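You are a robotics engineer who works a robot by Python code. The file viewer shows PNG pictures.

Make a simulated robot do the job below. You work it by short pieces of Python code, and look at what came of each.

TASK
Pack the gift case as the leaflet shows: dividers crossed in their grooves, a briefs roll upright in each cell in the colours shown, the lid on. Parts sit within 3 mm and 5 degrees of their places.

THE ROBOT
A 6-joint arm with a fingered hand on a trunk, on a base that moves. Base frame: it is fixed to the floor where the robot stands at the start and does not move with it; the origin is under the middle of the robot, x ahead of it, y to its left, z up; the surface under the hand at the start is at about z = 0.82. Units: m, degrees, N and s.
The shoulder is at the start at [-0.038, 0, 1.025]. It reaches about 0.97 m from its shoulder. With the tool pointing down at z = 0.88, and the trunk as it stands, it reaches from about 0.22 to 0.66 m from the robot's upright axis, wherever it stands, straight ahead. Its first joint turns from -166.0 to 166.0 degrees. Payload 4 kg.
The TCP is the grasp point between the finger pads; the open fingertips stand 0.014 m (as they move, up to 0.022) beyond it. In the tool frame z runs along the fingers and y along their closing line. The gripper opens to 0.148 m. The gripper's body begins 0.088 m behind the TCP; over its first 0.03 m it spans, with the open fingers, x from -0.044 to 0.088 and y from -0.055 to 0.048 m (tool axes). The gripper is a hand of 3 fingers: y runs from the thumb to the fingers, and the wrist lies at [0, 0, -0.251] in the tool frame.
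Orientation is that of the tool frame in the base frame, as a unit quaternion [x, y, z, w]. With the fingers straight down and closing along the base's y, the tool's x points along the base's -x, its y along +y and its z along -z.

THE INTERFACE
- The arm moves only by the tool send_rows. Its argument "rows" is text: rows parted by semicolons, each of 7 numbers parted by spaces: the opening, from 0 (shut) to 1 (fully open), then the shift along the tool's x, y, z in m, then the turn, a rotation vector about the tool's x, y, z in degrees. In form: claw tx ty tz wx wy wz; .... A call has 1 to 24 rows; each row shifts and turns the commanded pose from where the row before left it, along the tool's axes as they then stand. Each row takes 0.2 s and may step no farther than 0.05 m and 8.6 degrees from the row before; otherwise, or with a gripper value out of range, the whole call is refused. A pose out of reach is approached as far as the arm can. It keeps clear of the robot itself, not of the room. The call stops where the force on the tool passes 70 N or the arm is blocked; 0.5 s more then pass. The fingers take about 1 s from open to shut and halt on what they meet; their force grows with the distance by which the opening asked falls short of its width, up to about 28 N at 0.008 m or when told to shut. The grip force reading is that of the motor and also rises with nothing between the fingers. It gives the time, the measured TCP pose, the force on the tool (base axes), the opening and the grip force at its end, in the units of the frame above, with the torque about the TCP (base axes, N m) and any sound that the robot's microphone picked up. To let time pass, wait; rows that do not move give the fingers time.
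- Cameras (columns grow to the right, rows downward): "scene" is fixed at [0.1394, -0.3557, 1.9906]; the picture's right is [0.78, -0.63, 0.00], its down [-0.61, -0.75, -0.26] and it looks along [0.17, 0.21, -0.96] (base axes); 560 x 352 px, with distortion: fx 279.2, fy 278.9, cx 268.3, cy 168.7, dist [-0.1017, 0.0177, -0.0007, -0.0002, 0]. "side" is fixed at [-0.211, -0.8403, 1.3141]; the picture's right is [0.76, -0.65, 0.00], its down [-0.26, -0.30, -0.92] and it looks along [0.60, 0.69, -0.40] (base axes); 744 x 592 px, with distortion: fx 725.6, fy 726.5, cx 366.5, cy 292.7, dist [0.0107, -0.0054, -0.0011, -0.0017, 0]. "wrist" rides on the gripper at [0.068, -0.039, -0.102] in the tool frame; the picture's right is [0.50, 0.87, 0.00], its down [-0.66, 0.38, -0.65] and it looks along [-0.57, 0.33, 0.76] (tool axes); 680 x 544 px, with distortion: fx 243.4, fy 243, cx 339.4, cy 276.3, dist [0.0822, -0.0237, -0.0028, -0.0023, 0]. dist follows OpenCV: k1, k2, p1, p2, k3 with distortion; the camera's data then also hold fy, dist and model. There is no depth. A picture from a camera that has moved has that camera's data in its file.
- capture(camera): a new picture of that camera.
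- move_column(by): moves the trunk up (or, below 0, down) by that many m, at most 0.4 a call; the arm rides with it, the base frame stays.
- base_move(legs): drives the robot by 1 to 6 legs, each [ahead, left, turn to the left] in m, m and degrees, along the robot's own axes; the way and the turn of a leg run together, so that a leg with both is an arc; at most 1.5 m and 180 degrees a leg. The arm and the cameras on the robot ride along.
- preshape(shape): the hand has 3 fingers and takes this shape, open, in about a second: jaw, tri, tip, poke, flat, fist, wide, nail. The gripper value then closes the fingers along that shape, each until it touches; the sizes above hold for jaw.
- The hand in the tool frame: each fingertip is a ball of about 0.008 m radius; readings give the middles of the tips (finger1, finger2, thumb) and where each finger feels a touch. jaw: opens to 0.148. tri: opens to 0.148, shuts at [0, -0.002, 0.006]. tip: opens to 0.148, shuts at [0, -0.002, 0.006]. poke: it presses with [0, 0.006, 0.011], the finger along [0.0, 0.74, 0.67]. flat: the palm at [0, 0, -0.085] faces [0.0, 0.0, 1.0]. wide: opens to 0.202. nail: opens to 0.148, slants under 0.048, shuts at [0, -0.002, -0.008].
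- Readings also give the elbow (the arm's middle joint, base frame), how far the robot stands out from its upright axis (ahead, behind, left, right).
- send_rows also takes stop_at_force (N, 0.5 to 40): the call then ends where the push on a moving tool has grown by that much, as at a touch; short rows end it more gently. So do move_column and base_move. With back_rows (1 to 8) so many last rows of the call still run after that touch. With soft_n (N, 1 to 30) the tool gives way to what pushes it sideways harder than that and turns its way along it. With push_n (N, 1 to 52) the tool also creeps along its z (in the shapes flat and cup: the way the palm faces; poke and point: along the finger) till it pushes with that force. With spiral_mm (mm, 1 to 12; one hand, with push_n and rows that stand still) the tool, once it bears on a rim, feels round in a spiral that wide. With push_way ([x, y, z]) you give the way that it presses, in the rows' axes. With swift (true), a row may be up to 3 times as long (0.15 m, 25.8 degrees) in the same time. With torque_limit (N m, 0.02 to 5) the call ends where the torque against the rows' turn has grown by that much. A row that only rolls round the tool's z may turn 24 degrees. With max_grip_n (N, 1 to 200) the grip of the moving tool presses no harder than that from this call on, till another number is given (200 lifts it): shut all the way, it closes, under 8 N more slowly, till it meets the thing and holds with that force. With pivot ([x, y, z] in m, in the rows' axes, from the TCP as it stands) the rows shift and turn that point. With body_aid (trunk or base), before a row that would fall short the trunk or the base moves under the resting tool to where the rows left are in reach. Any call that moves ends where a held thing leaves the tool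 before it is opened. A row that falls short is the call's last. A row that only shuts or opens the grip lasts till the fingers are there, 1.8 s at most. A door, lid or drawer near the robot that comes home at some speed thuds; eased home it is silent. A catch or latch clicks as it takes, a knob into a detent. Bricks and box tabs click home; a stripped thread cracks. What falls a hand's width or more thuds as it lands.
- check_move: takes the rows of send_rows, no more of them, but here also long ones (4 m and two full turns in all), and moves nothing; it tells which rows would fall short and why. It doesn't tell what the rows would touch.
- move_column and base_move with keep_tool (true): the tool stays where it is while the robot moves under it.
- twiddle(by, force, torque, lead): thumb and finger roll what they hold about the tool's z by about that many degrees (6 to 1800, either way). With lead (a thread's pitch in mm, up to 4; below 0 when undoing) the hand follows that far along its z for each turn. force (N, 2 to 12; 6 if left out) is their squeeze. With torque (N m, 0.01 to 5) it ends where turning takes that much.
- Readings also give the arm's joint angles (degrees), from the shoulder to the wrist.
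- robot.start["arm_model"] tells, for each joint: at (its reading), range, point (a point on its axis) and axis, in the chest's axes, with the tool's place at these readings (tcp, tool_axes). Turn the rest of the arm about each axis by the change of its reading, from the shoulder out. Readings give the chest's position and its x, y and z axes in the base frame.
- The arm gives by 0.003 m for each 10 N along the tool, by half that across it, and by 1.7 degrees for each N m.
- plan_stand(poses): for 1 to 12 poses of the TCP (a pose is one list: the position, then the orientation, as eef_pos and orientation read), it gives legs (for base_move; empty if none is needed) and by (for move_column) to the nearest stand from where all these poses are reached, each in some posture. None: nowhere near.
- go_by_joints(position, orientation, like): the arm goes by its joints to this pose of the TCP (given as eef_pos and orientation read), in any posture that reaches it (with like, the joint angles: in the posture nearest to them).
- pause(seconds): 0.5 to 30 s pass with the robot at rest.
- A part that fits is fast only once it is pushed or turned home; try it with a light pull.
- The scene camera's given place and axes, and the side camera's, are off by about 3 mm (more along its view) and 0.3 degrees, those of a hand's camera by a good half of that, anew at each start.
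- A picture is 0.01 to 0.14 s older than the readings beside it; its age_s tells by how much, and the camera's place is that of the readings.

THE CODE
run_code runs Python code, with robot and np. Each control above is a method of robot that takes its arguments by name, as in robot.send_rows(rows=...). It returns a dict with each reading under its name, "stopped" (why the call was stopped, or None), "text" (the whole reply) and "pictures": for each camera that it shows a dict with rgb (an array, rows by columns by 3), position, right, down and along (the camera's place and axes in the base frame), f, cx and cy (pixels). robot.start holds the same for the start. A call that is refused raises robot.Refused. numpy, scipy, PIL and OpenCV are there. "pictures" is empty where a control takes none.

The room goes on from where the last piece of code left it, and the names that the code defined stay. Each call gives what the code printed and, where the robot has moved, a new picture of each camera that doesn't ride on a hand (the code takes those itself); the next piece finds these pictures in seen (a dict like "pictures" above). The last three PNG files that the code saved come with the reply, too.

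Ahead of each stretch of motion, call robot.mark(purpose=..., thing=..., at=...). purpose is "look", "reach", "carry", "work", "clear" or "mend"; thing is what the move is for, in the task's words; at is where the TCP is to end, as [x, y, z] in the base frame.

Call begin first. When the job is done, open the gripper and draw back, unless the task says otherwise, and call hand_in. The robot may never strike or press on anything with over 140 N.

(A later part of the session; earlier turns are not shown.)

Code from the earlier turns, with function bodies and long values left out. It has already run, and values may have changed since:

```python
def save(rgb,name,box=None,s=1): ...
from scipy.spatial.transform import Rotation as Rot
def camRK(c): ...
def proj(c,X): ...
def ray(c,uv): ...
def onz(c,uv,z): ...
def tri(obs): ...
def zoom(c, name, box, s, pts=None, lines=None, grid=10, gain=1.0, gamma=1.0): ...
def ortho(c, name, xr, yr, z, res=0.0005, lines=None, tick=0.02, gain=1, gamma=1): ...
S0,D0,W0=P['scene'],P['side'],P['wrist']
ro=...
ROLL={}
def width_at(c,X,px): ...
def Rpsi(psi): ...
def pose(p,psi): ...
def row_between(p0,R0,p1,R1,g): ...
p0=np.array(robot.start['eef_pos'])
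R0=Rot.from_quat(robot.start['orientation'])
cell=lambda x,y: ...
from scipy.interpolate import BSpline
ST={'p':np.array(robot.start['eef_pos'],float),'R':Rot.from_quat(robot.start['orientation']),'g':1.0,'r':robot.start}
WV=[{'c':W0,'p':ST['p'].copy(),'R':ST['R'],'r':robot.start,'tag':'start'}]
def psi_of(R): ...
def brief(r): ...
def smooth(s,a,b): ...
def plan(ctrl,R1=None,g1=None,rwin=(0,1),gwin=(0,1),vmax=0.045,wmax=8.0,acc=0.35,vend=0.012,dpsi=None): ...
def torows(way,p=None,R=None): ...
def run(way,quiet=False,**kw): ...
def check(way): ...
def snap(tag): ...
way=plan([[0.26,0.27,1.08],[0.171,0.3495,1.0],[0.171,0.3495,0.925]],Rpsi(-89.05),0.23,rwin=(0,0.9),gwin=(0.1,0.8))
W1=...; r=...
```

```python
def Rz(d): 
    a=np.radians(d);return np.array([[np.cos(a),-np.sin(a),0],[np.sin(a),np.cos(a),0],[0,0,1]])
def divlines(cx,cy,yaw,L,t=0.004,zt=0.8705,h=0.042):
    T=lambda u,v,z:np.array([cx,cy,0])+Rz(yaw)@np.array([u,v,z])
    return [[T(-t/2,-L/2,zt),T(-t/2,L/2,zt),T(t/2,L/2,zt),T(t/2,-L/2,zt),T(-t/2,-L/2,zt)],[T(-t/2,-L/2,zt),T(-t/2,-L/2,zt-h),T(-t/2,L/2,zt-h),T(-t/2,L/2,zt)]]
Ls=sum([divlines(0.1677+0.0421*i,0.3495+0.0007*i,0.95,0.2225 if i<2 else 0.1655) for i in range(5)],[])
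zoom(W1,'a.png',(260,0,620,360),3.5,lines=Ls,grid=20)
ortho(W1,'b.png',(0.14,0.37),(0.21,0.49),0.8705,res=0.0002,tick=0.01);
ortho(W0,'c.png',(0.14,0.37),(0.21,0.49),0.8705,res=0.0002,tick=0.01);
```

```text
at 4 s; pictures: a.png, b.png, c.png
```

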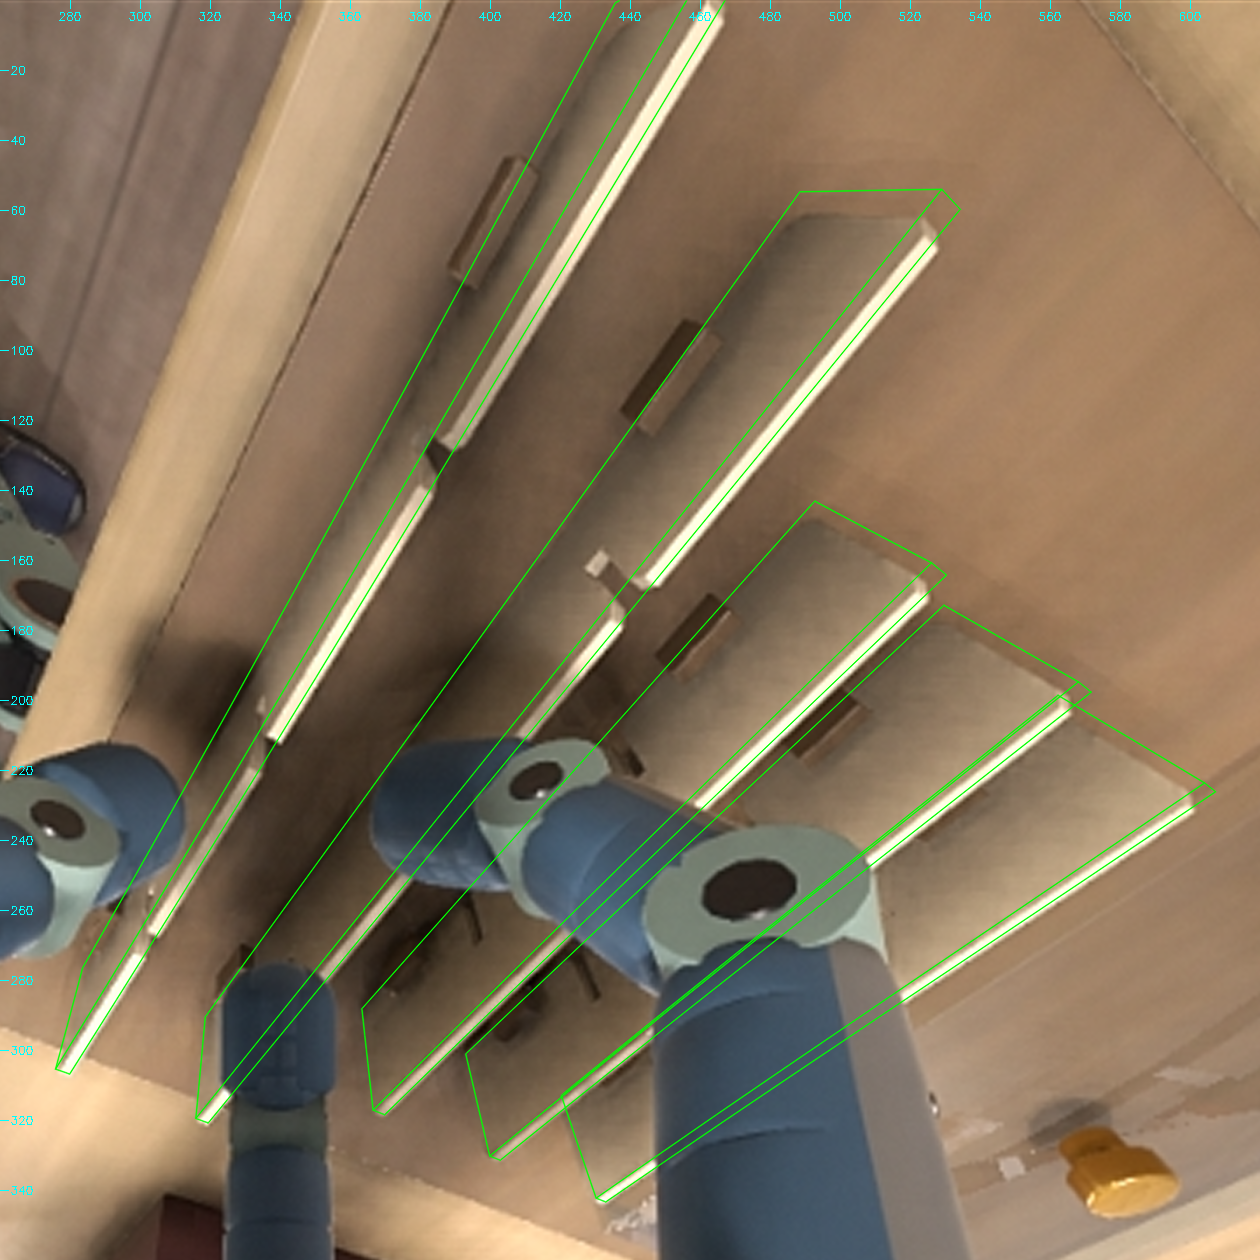

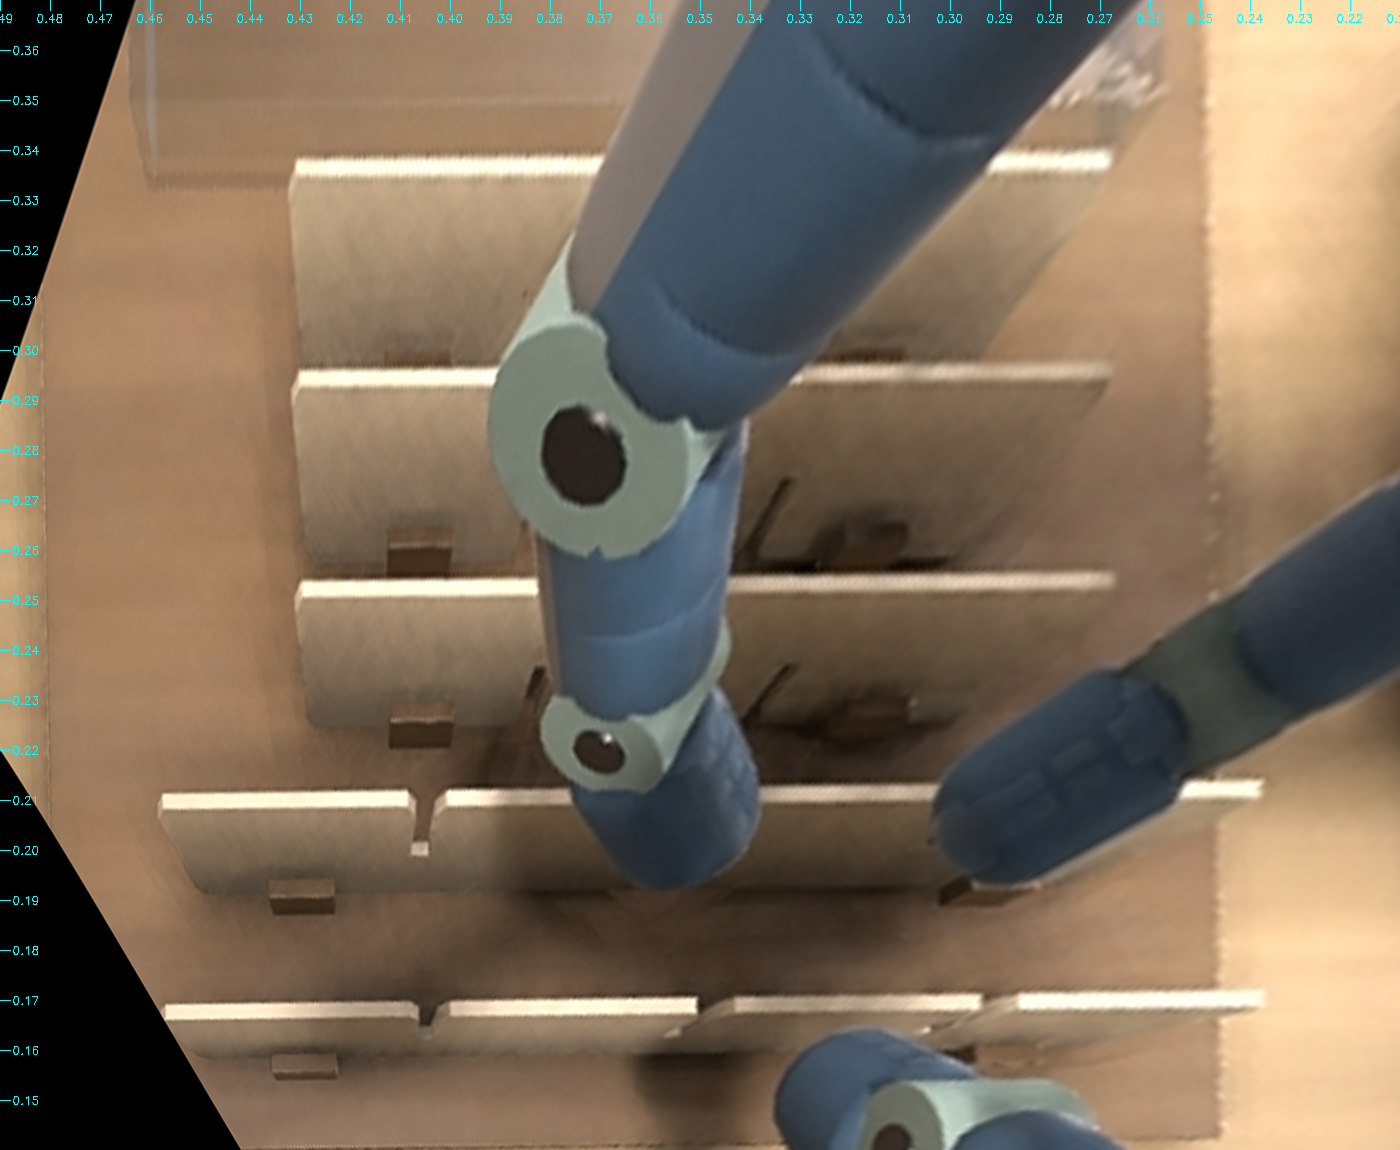

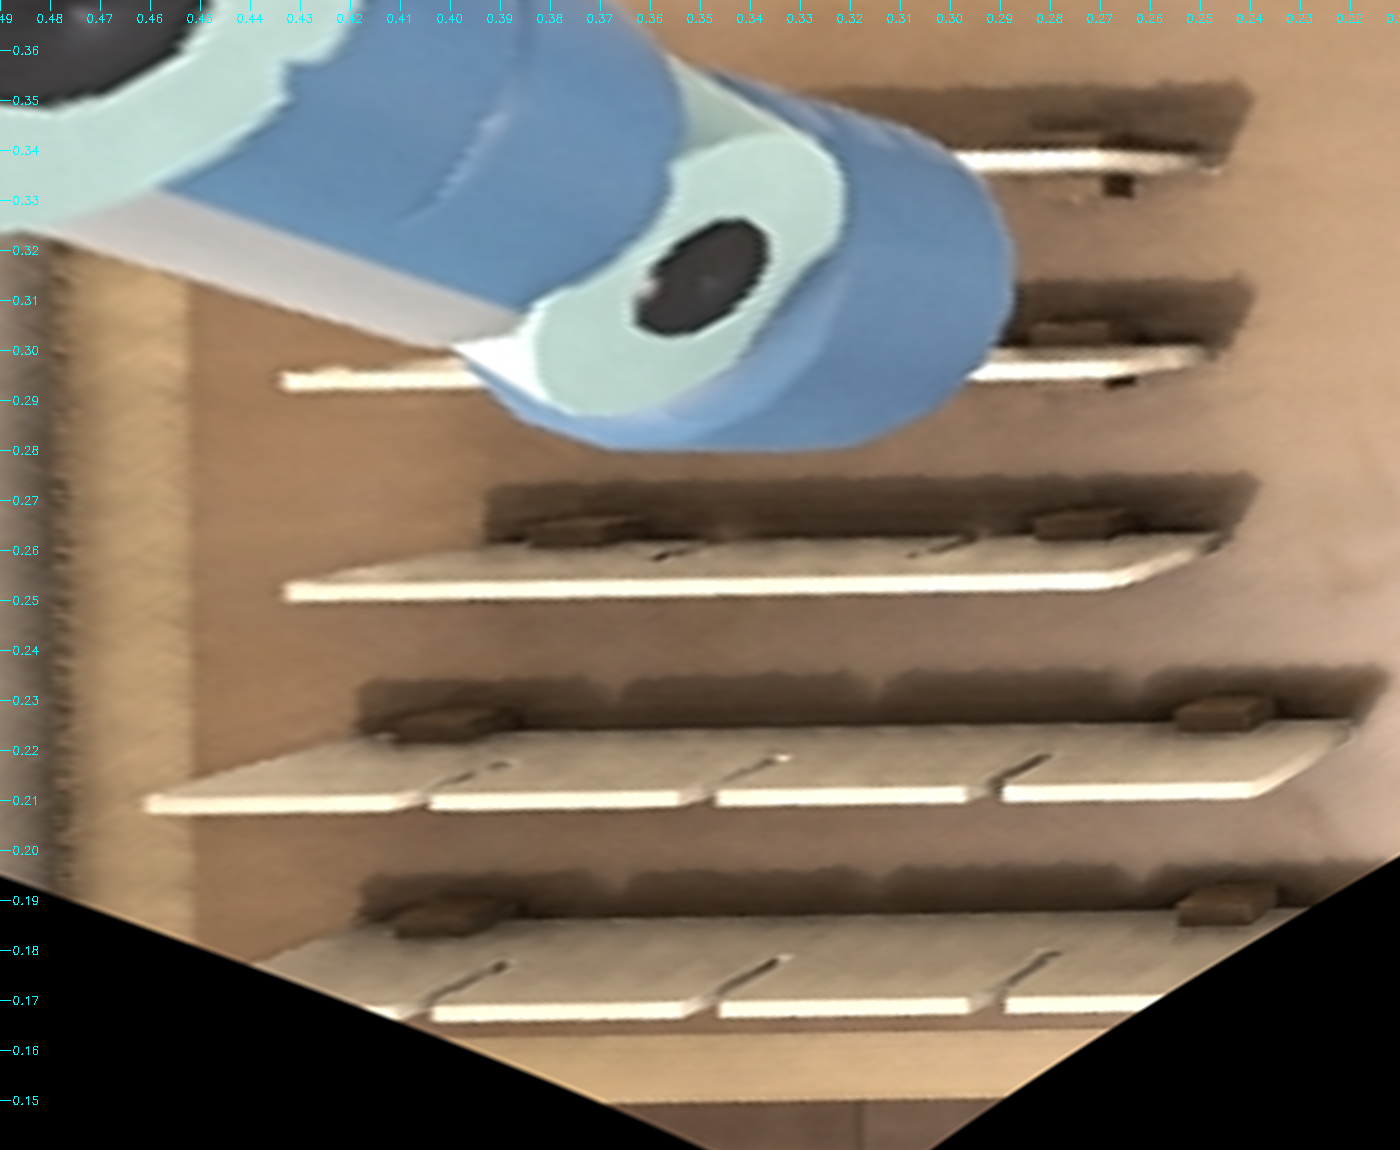

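```python
robot.mark(purpose='reach',thing='first long divider',at=[0.1725,0.3484,0.867])
way=plan([[0.1727,0.3484,0.90],[0.1727,0.3484,0.867]],Rpsi(-89.4),0.2,rwin=(0,0.6),vmax=0.025)
way+=[(way[-1][0],way[-1][1],0.0)]
r=run(way);print(r['text'])
W2=snap('grip d1');zoom(W2,'a.png',(0,0,680,544),2,grid=40)
```

```text
t 6.6 pos [0.173, 0.3483, 0.8691] psi -89.43 tilt [-0.    0.16] F [-0.7, -0.8, 0.1] T [0.0, 0.06, -0.02] w 0.003 ff 27.5 stop None
   cmd [0.1727 0.3484 0.867 ] tips [[0.0072, 0.0049, 0.0045], [-0.0054, 0.0046, 0.0051], [0.0004, -0.009, 0.0059]] q [-61.4, 14.1, 0.0, 121.8, -14.8, 39.7, 71.9]
    touch [[0.0051, 0.0019, 0.0054], [-0.003, 0.0016, 0.0048], [-0.0001, -0.004, 0.0065]]
    joints allow a turn about the tool's z of [100.0, -240.0]
clock: 6.6
eef_pos: [0.173, 0.3483, 0.8691]
orientation: [0.704, 0.711, 0.001, -0.001]
contact_force: [-0.7, -0.8, 0.1]
torque: [0.0, 0.06, -0.02]
width: 0.003
finger_force: 27.5
shape: jaw
fingertips: [[0.0072, 0.0049, 0.0045], [-0.0054, 0.0046, 0.0051], [0.0004, -0.009, 0.0059]]
touch: [[0.0051, 0.0019, 0.0054], [-0.003, 0.0016, 0.0048], [-0.0001, -0.004, 0.0065]]
joint angles: [-61.4, 14.1, 0.0, 121.8, -14.8, 39.7, 71.9]
elbow: [0.0886, 0.1145, 1.3598]
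joints allow a turn about the tool's z of: [100.0, -240.0]
trunk travel left (down, up): [-0.175, 0.142]
robot x, y, heading: [-0.0005, 0.0031, 0.1]
stands out: [0.26, 0.313, 0.442, 0.26]
chest position: [-0.0679, -0.0002, 1.0299]
chest axes: [[0.9823, 0.0, -0.1874], [0.0, 1.0, 0.0], [0.1874, 0.0, 0.9823]]
at 7 s; pictures: scene, side, a.png
```

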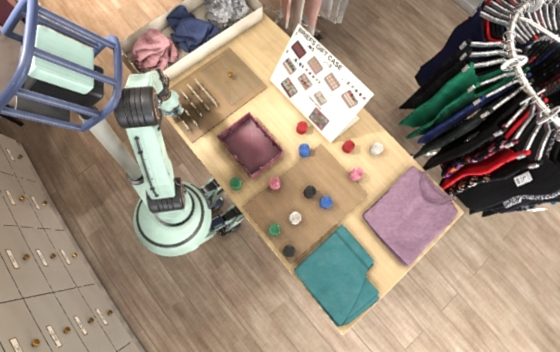

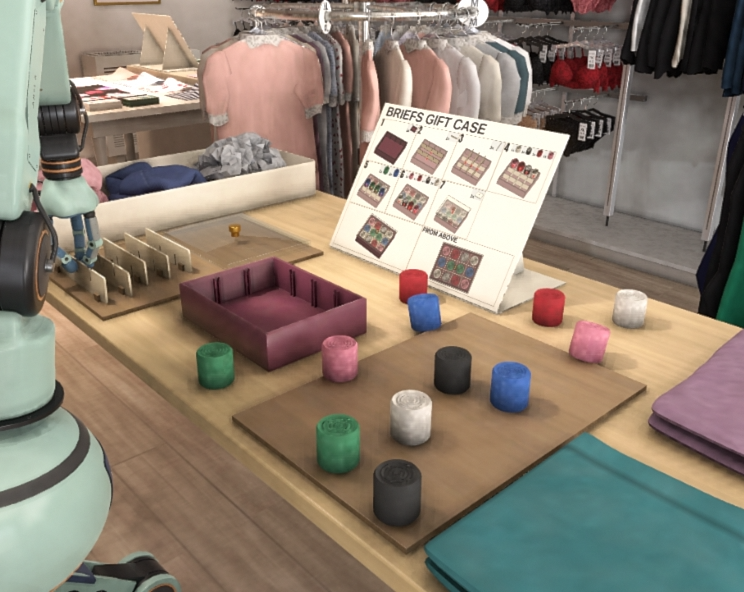

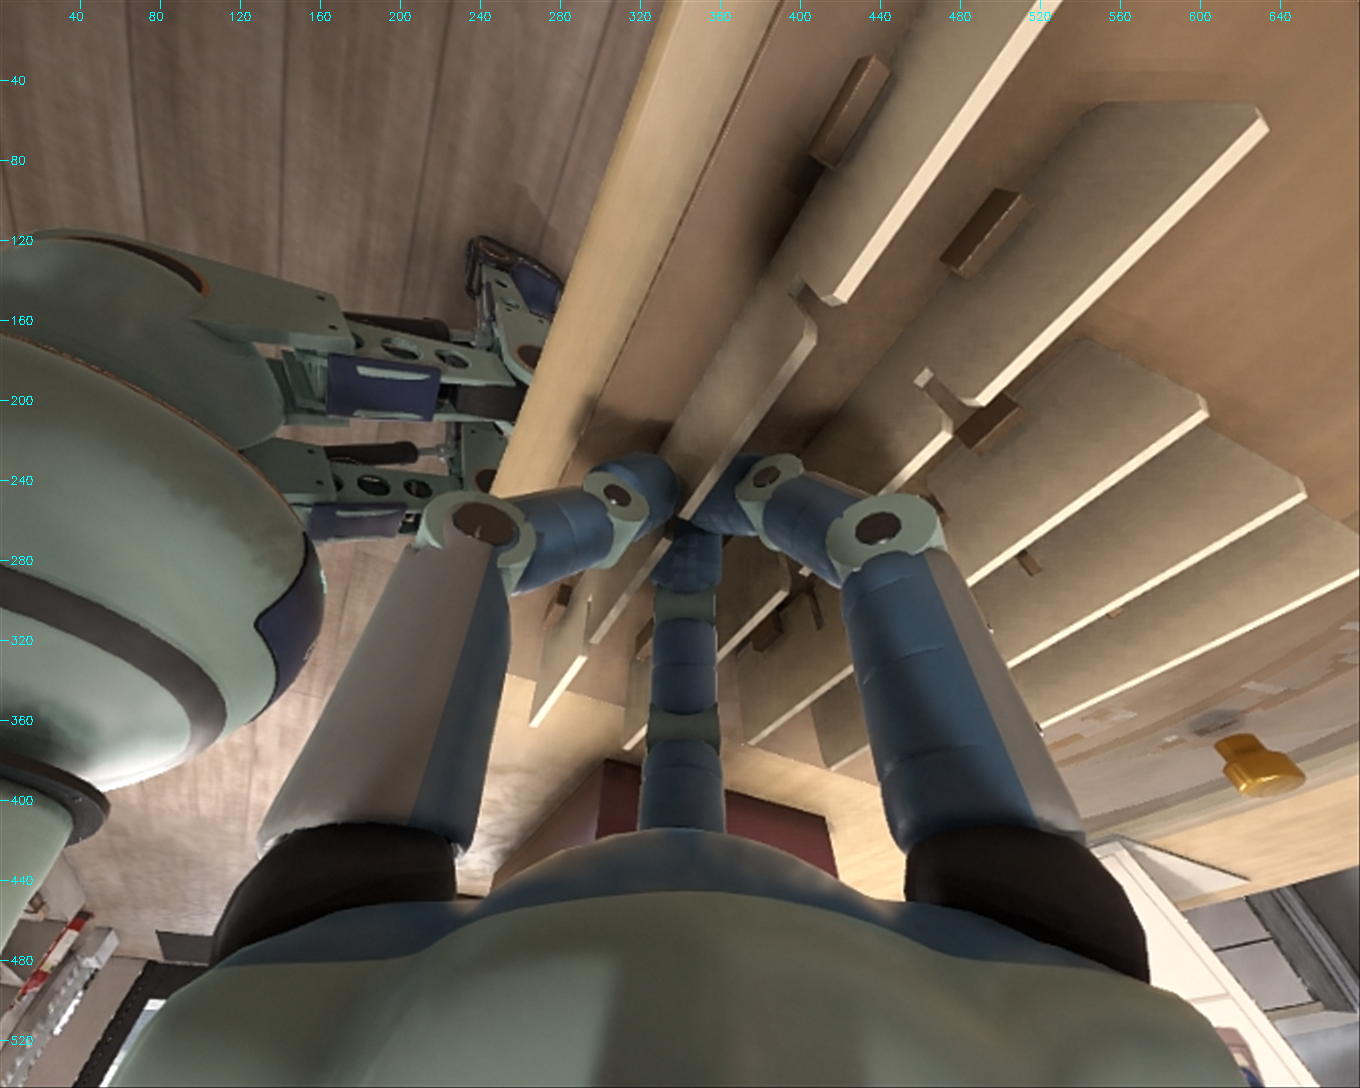

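```python
ortho(W0,'a.png',(0.235,0.445),(-0.115,0.15),0.877,res=0.0002,tick=0.01,gamma=0.7);
ortho(W0,'b.png',(0.235,0.445),(-0.115,0.15),0.868,res=0.0002,tick=0.01,gamma=0.7);
ortho(W2,'c.png',(0.14,0.37),(0.21,0.49),0.8725,res=0.0002,tick=0.01);
```

```text
at 7 s; pictures: a.png, b.png, c.png
```

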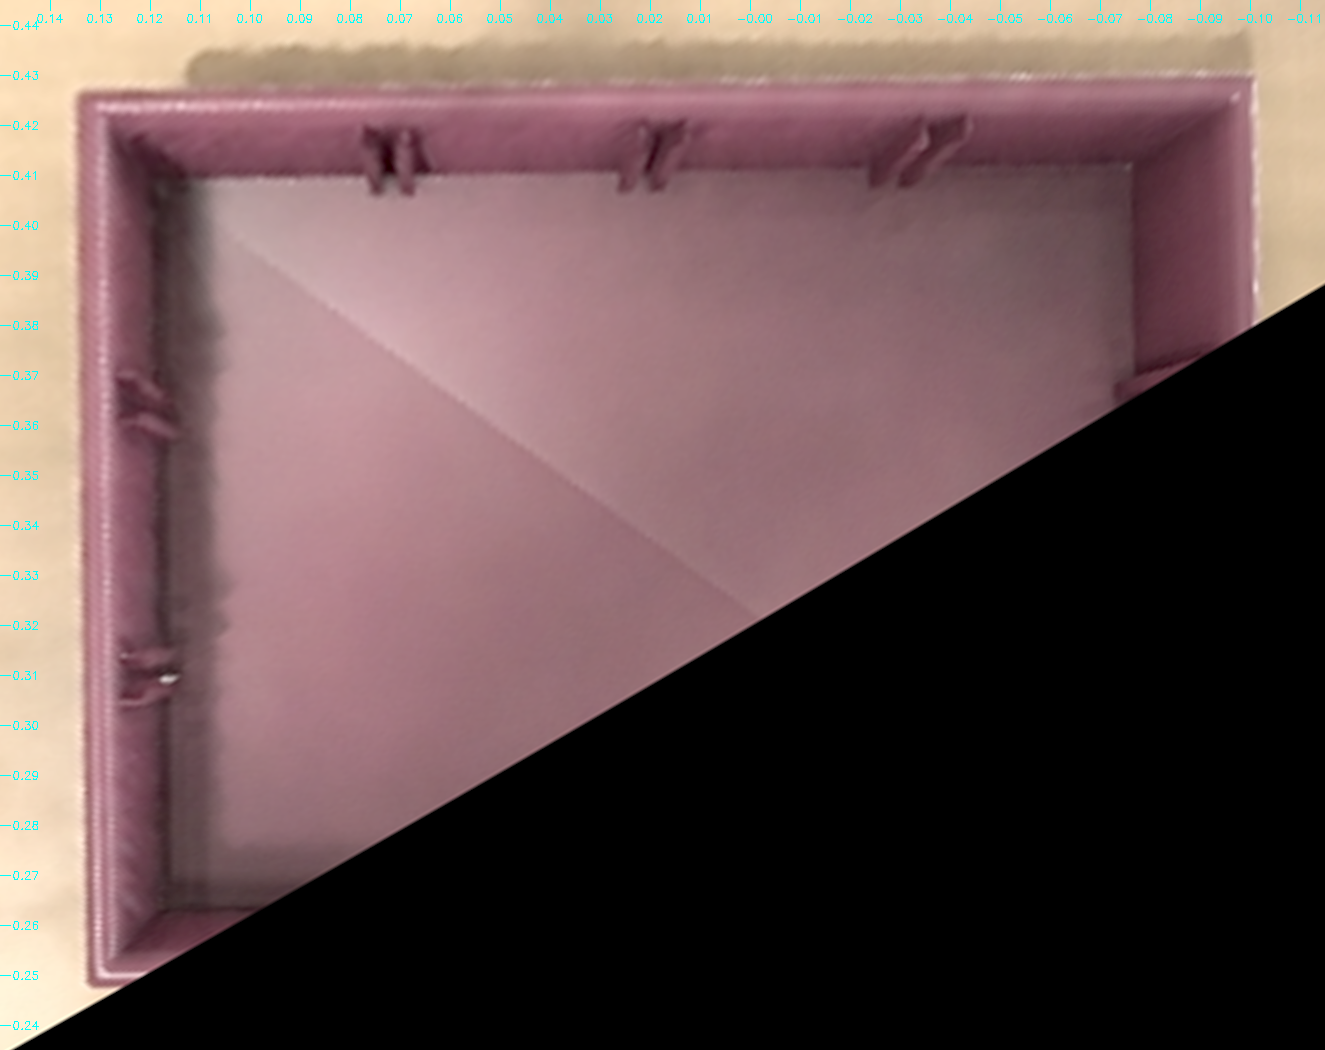

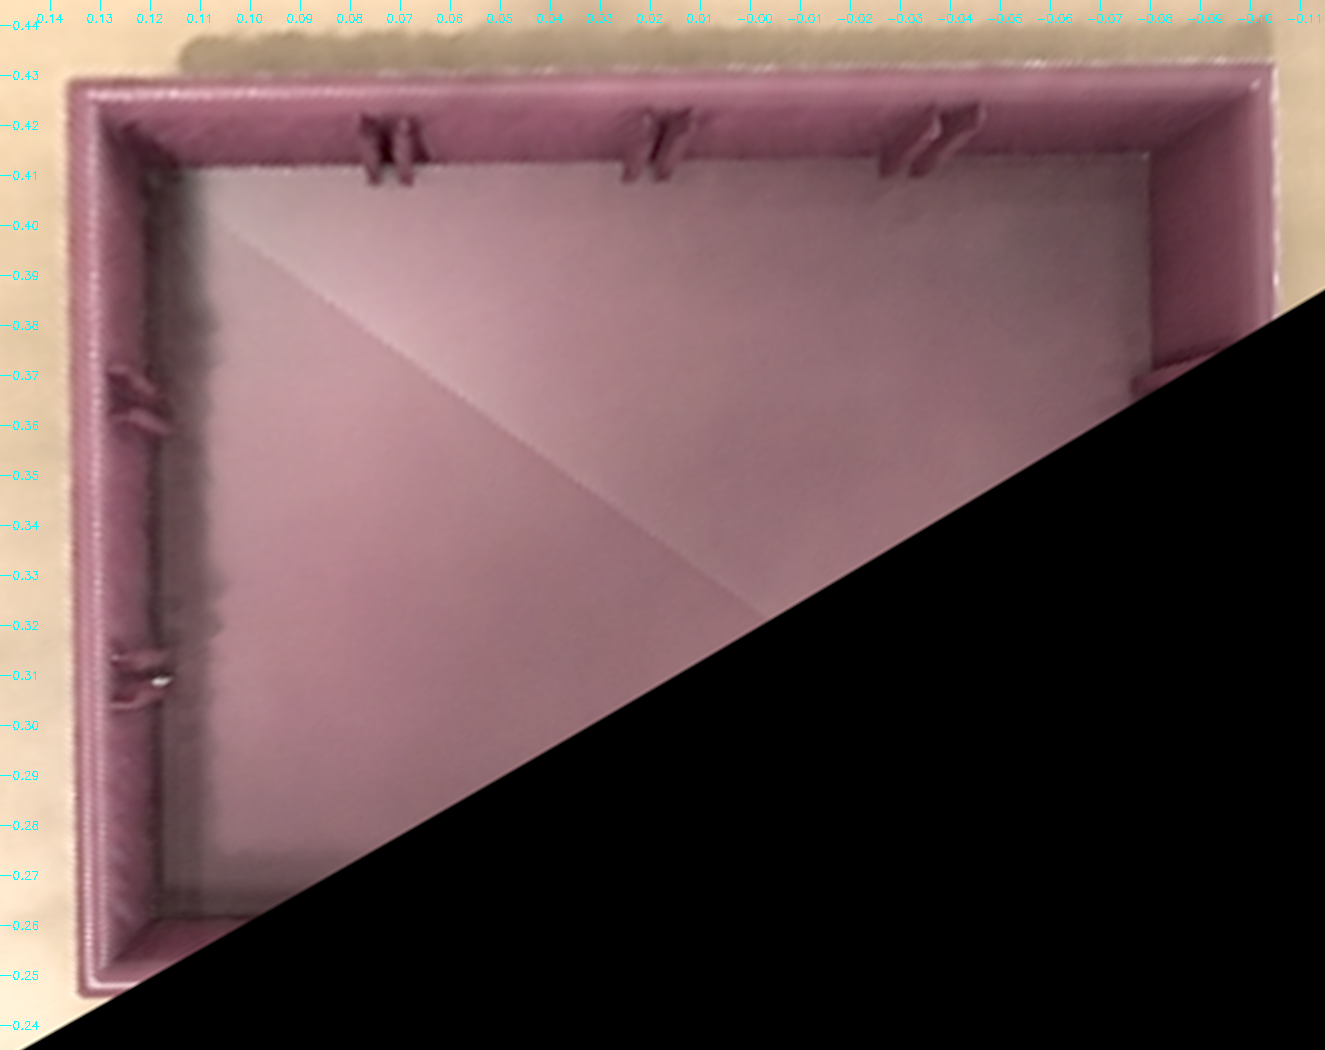

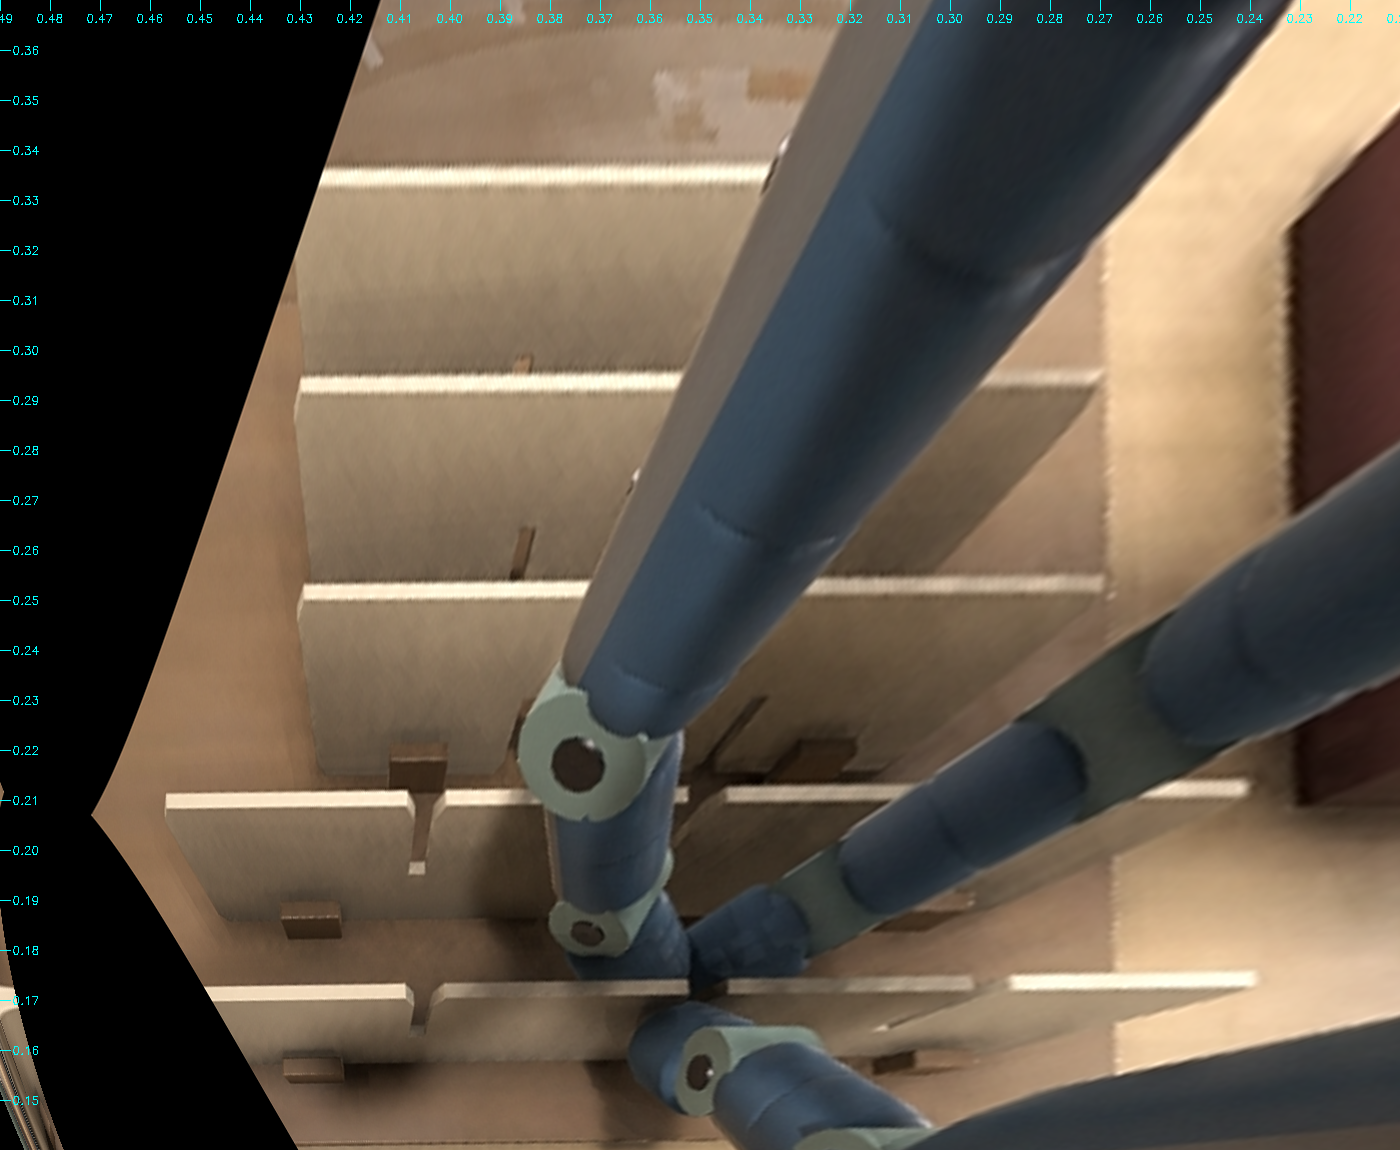

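```python
robot.mark(purpose='carry',thing='first long divider',at=[0.3685,0.0164,0.864])
way=plan([[0.1715,0.3484,0.90],[0.1715,0.3484,0.96],[0.30,0.20,0.965],[0.3685,0.0164,0.96],[0.3685,0.0164,0.924]],Rpsi(-89.3),0.0,vmax=0.04,acc=0.2)
if check(way):
    r=run(way)
    W3=snap('d1 over case');zoom(W3,'a.png',(0,0,680,544),2,grid=40)
```

```text
18 rows: every row is in reach
t 10.7 pos [0.37, 0.0161, 0.9242] psi -89.43 tilt [-0.    0.16] F [0.0, -0.2, -0.5] T [0.01, -0.01, -0.01] w 0.0013 ff 27.9 stop None
   cmd [0.3685 0.0164 0.924 ] tips [[0.0046, 0.0033, 0.0026], [-0.0041, 0.002, 0.0033], [-0.0001, -0.0052, 0.0042]] q [-2.5, 3.1, 0.0, 118.5, -0.5, 47.7, 2.2]
    touch [None, None, [0.0003, -0.0049, 0.0073]]
    joints allow a turn about the tool's z of [170.0, -170.0]
at 11 s; pictures: scene, side, a.png
```

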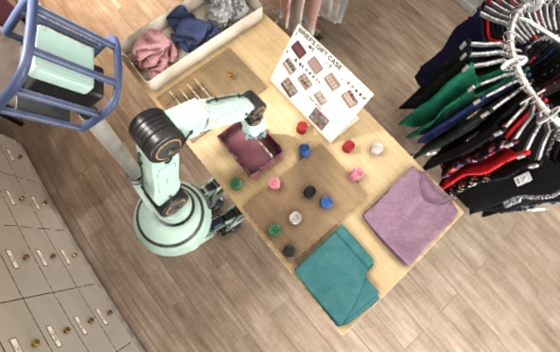

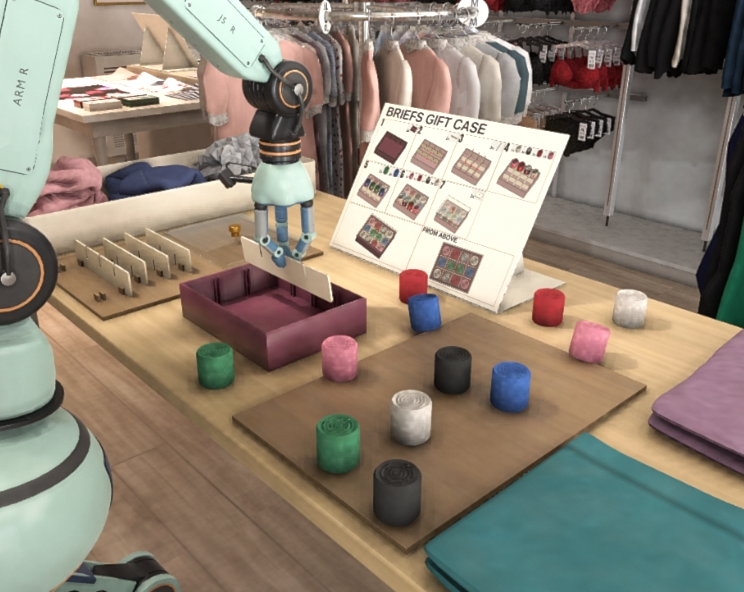

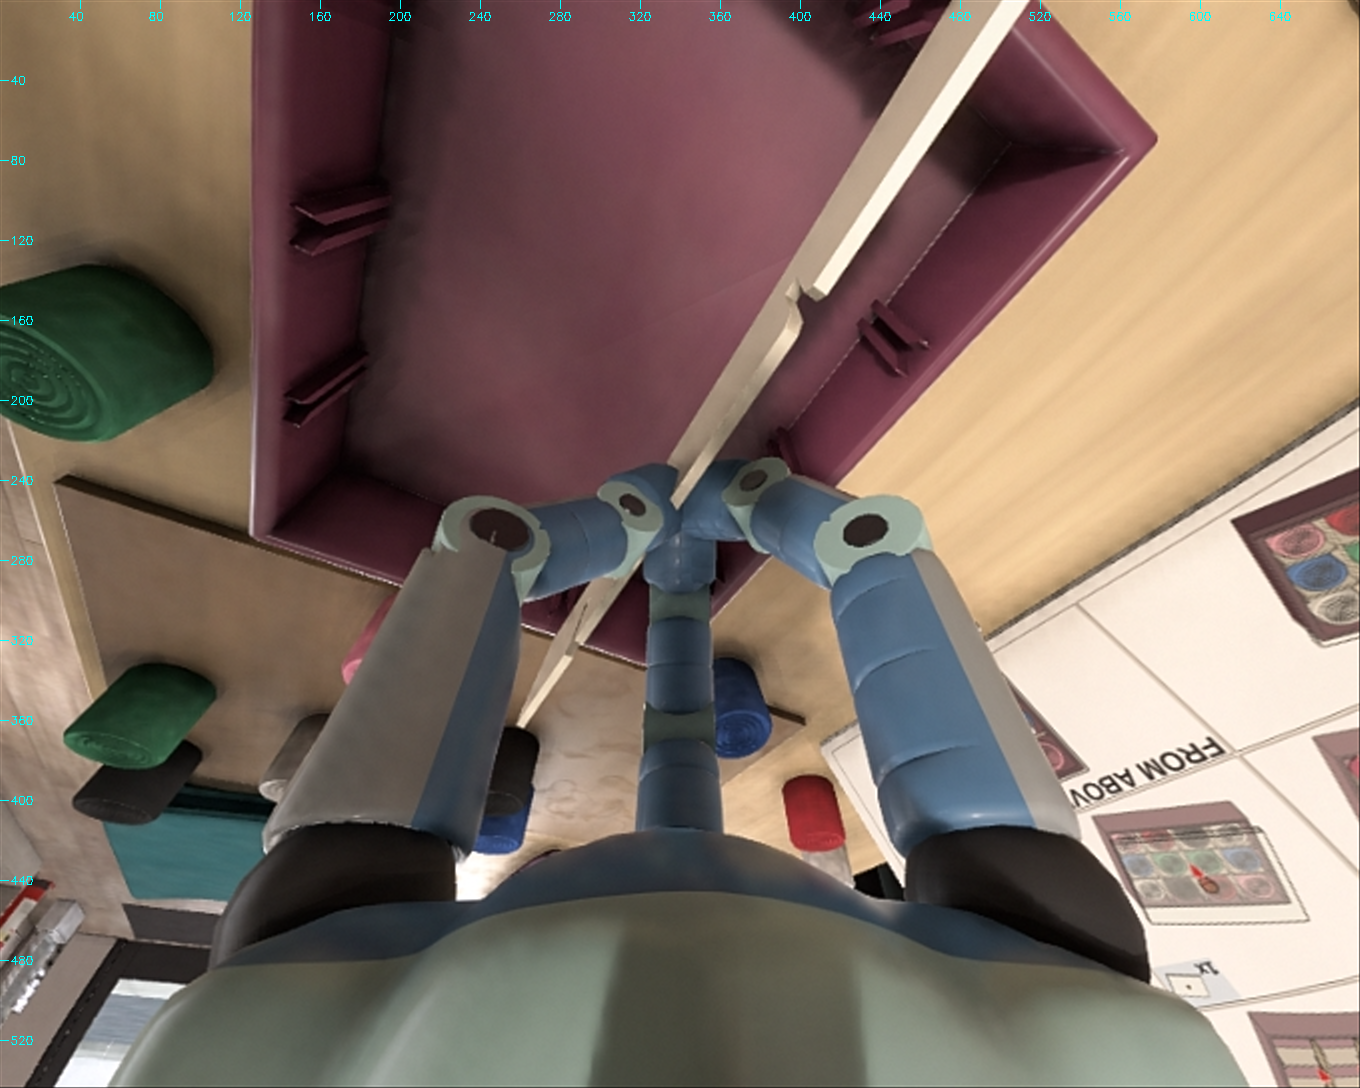

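```python
D3=seen['side'];S3=seen['scene']
zoom(D3,'a.png',(225,190,345,315),10)
zoom(W3,'b.png',(235,190,425,380),7,gamma=0.75)
zoom(W3,'c.png',(340,0,590,230),5.5,gamma=0.8);
```

```text
at 11 s; pictures: a.png, b.png, c.png
```

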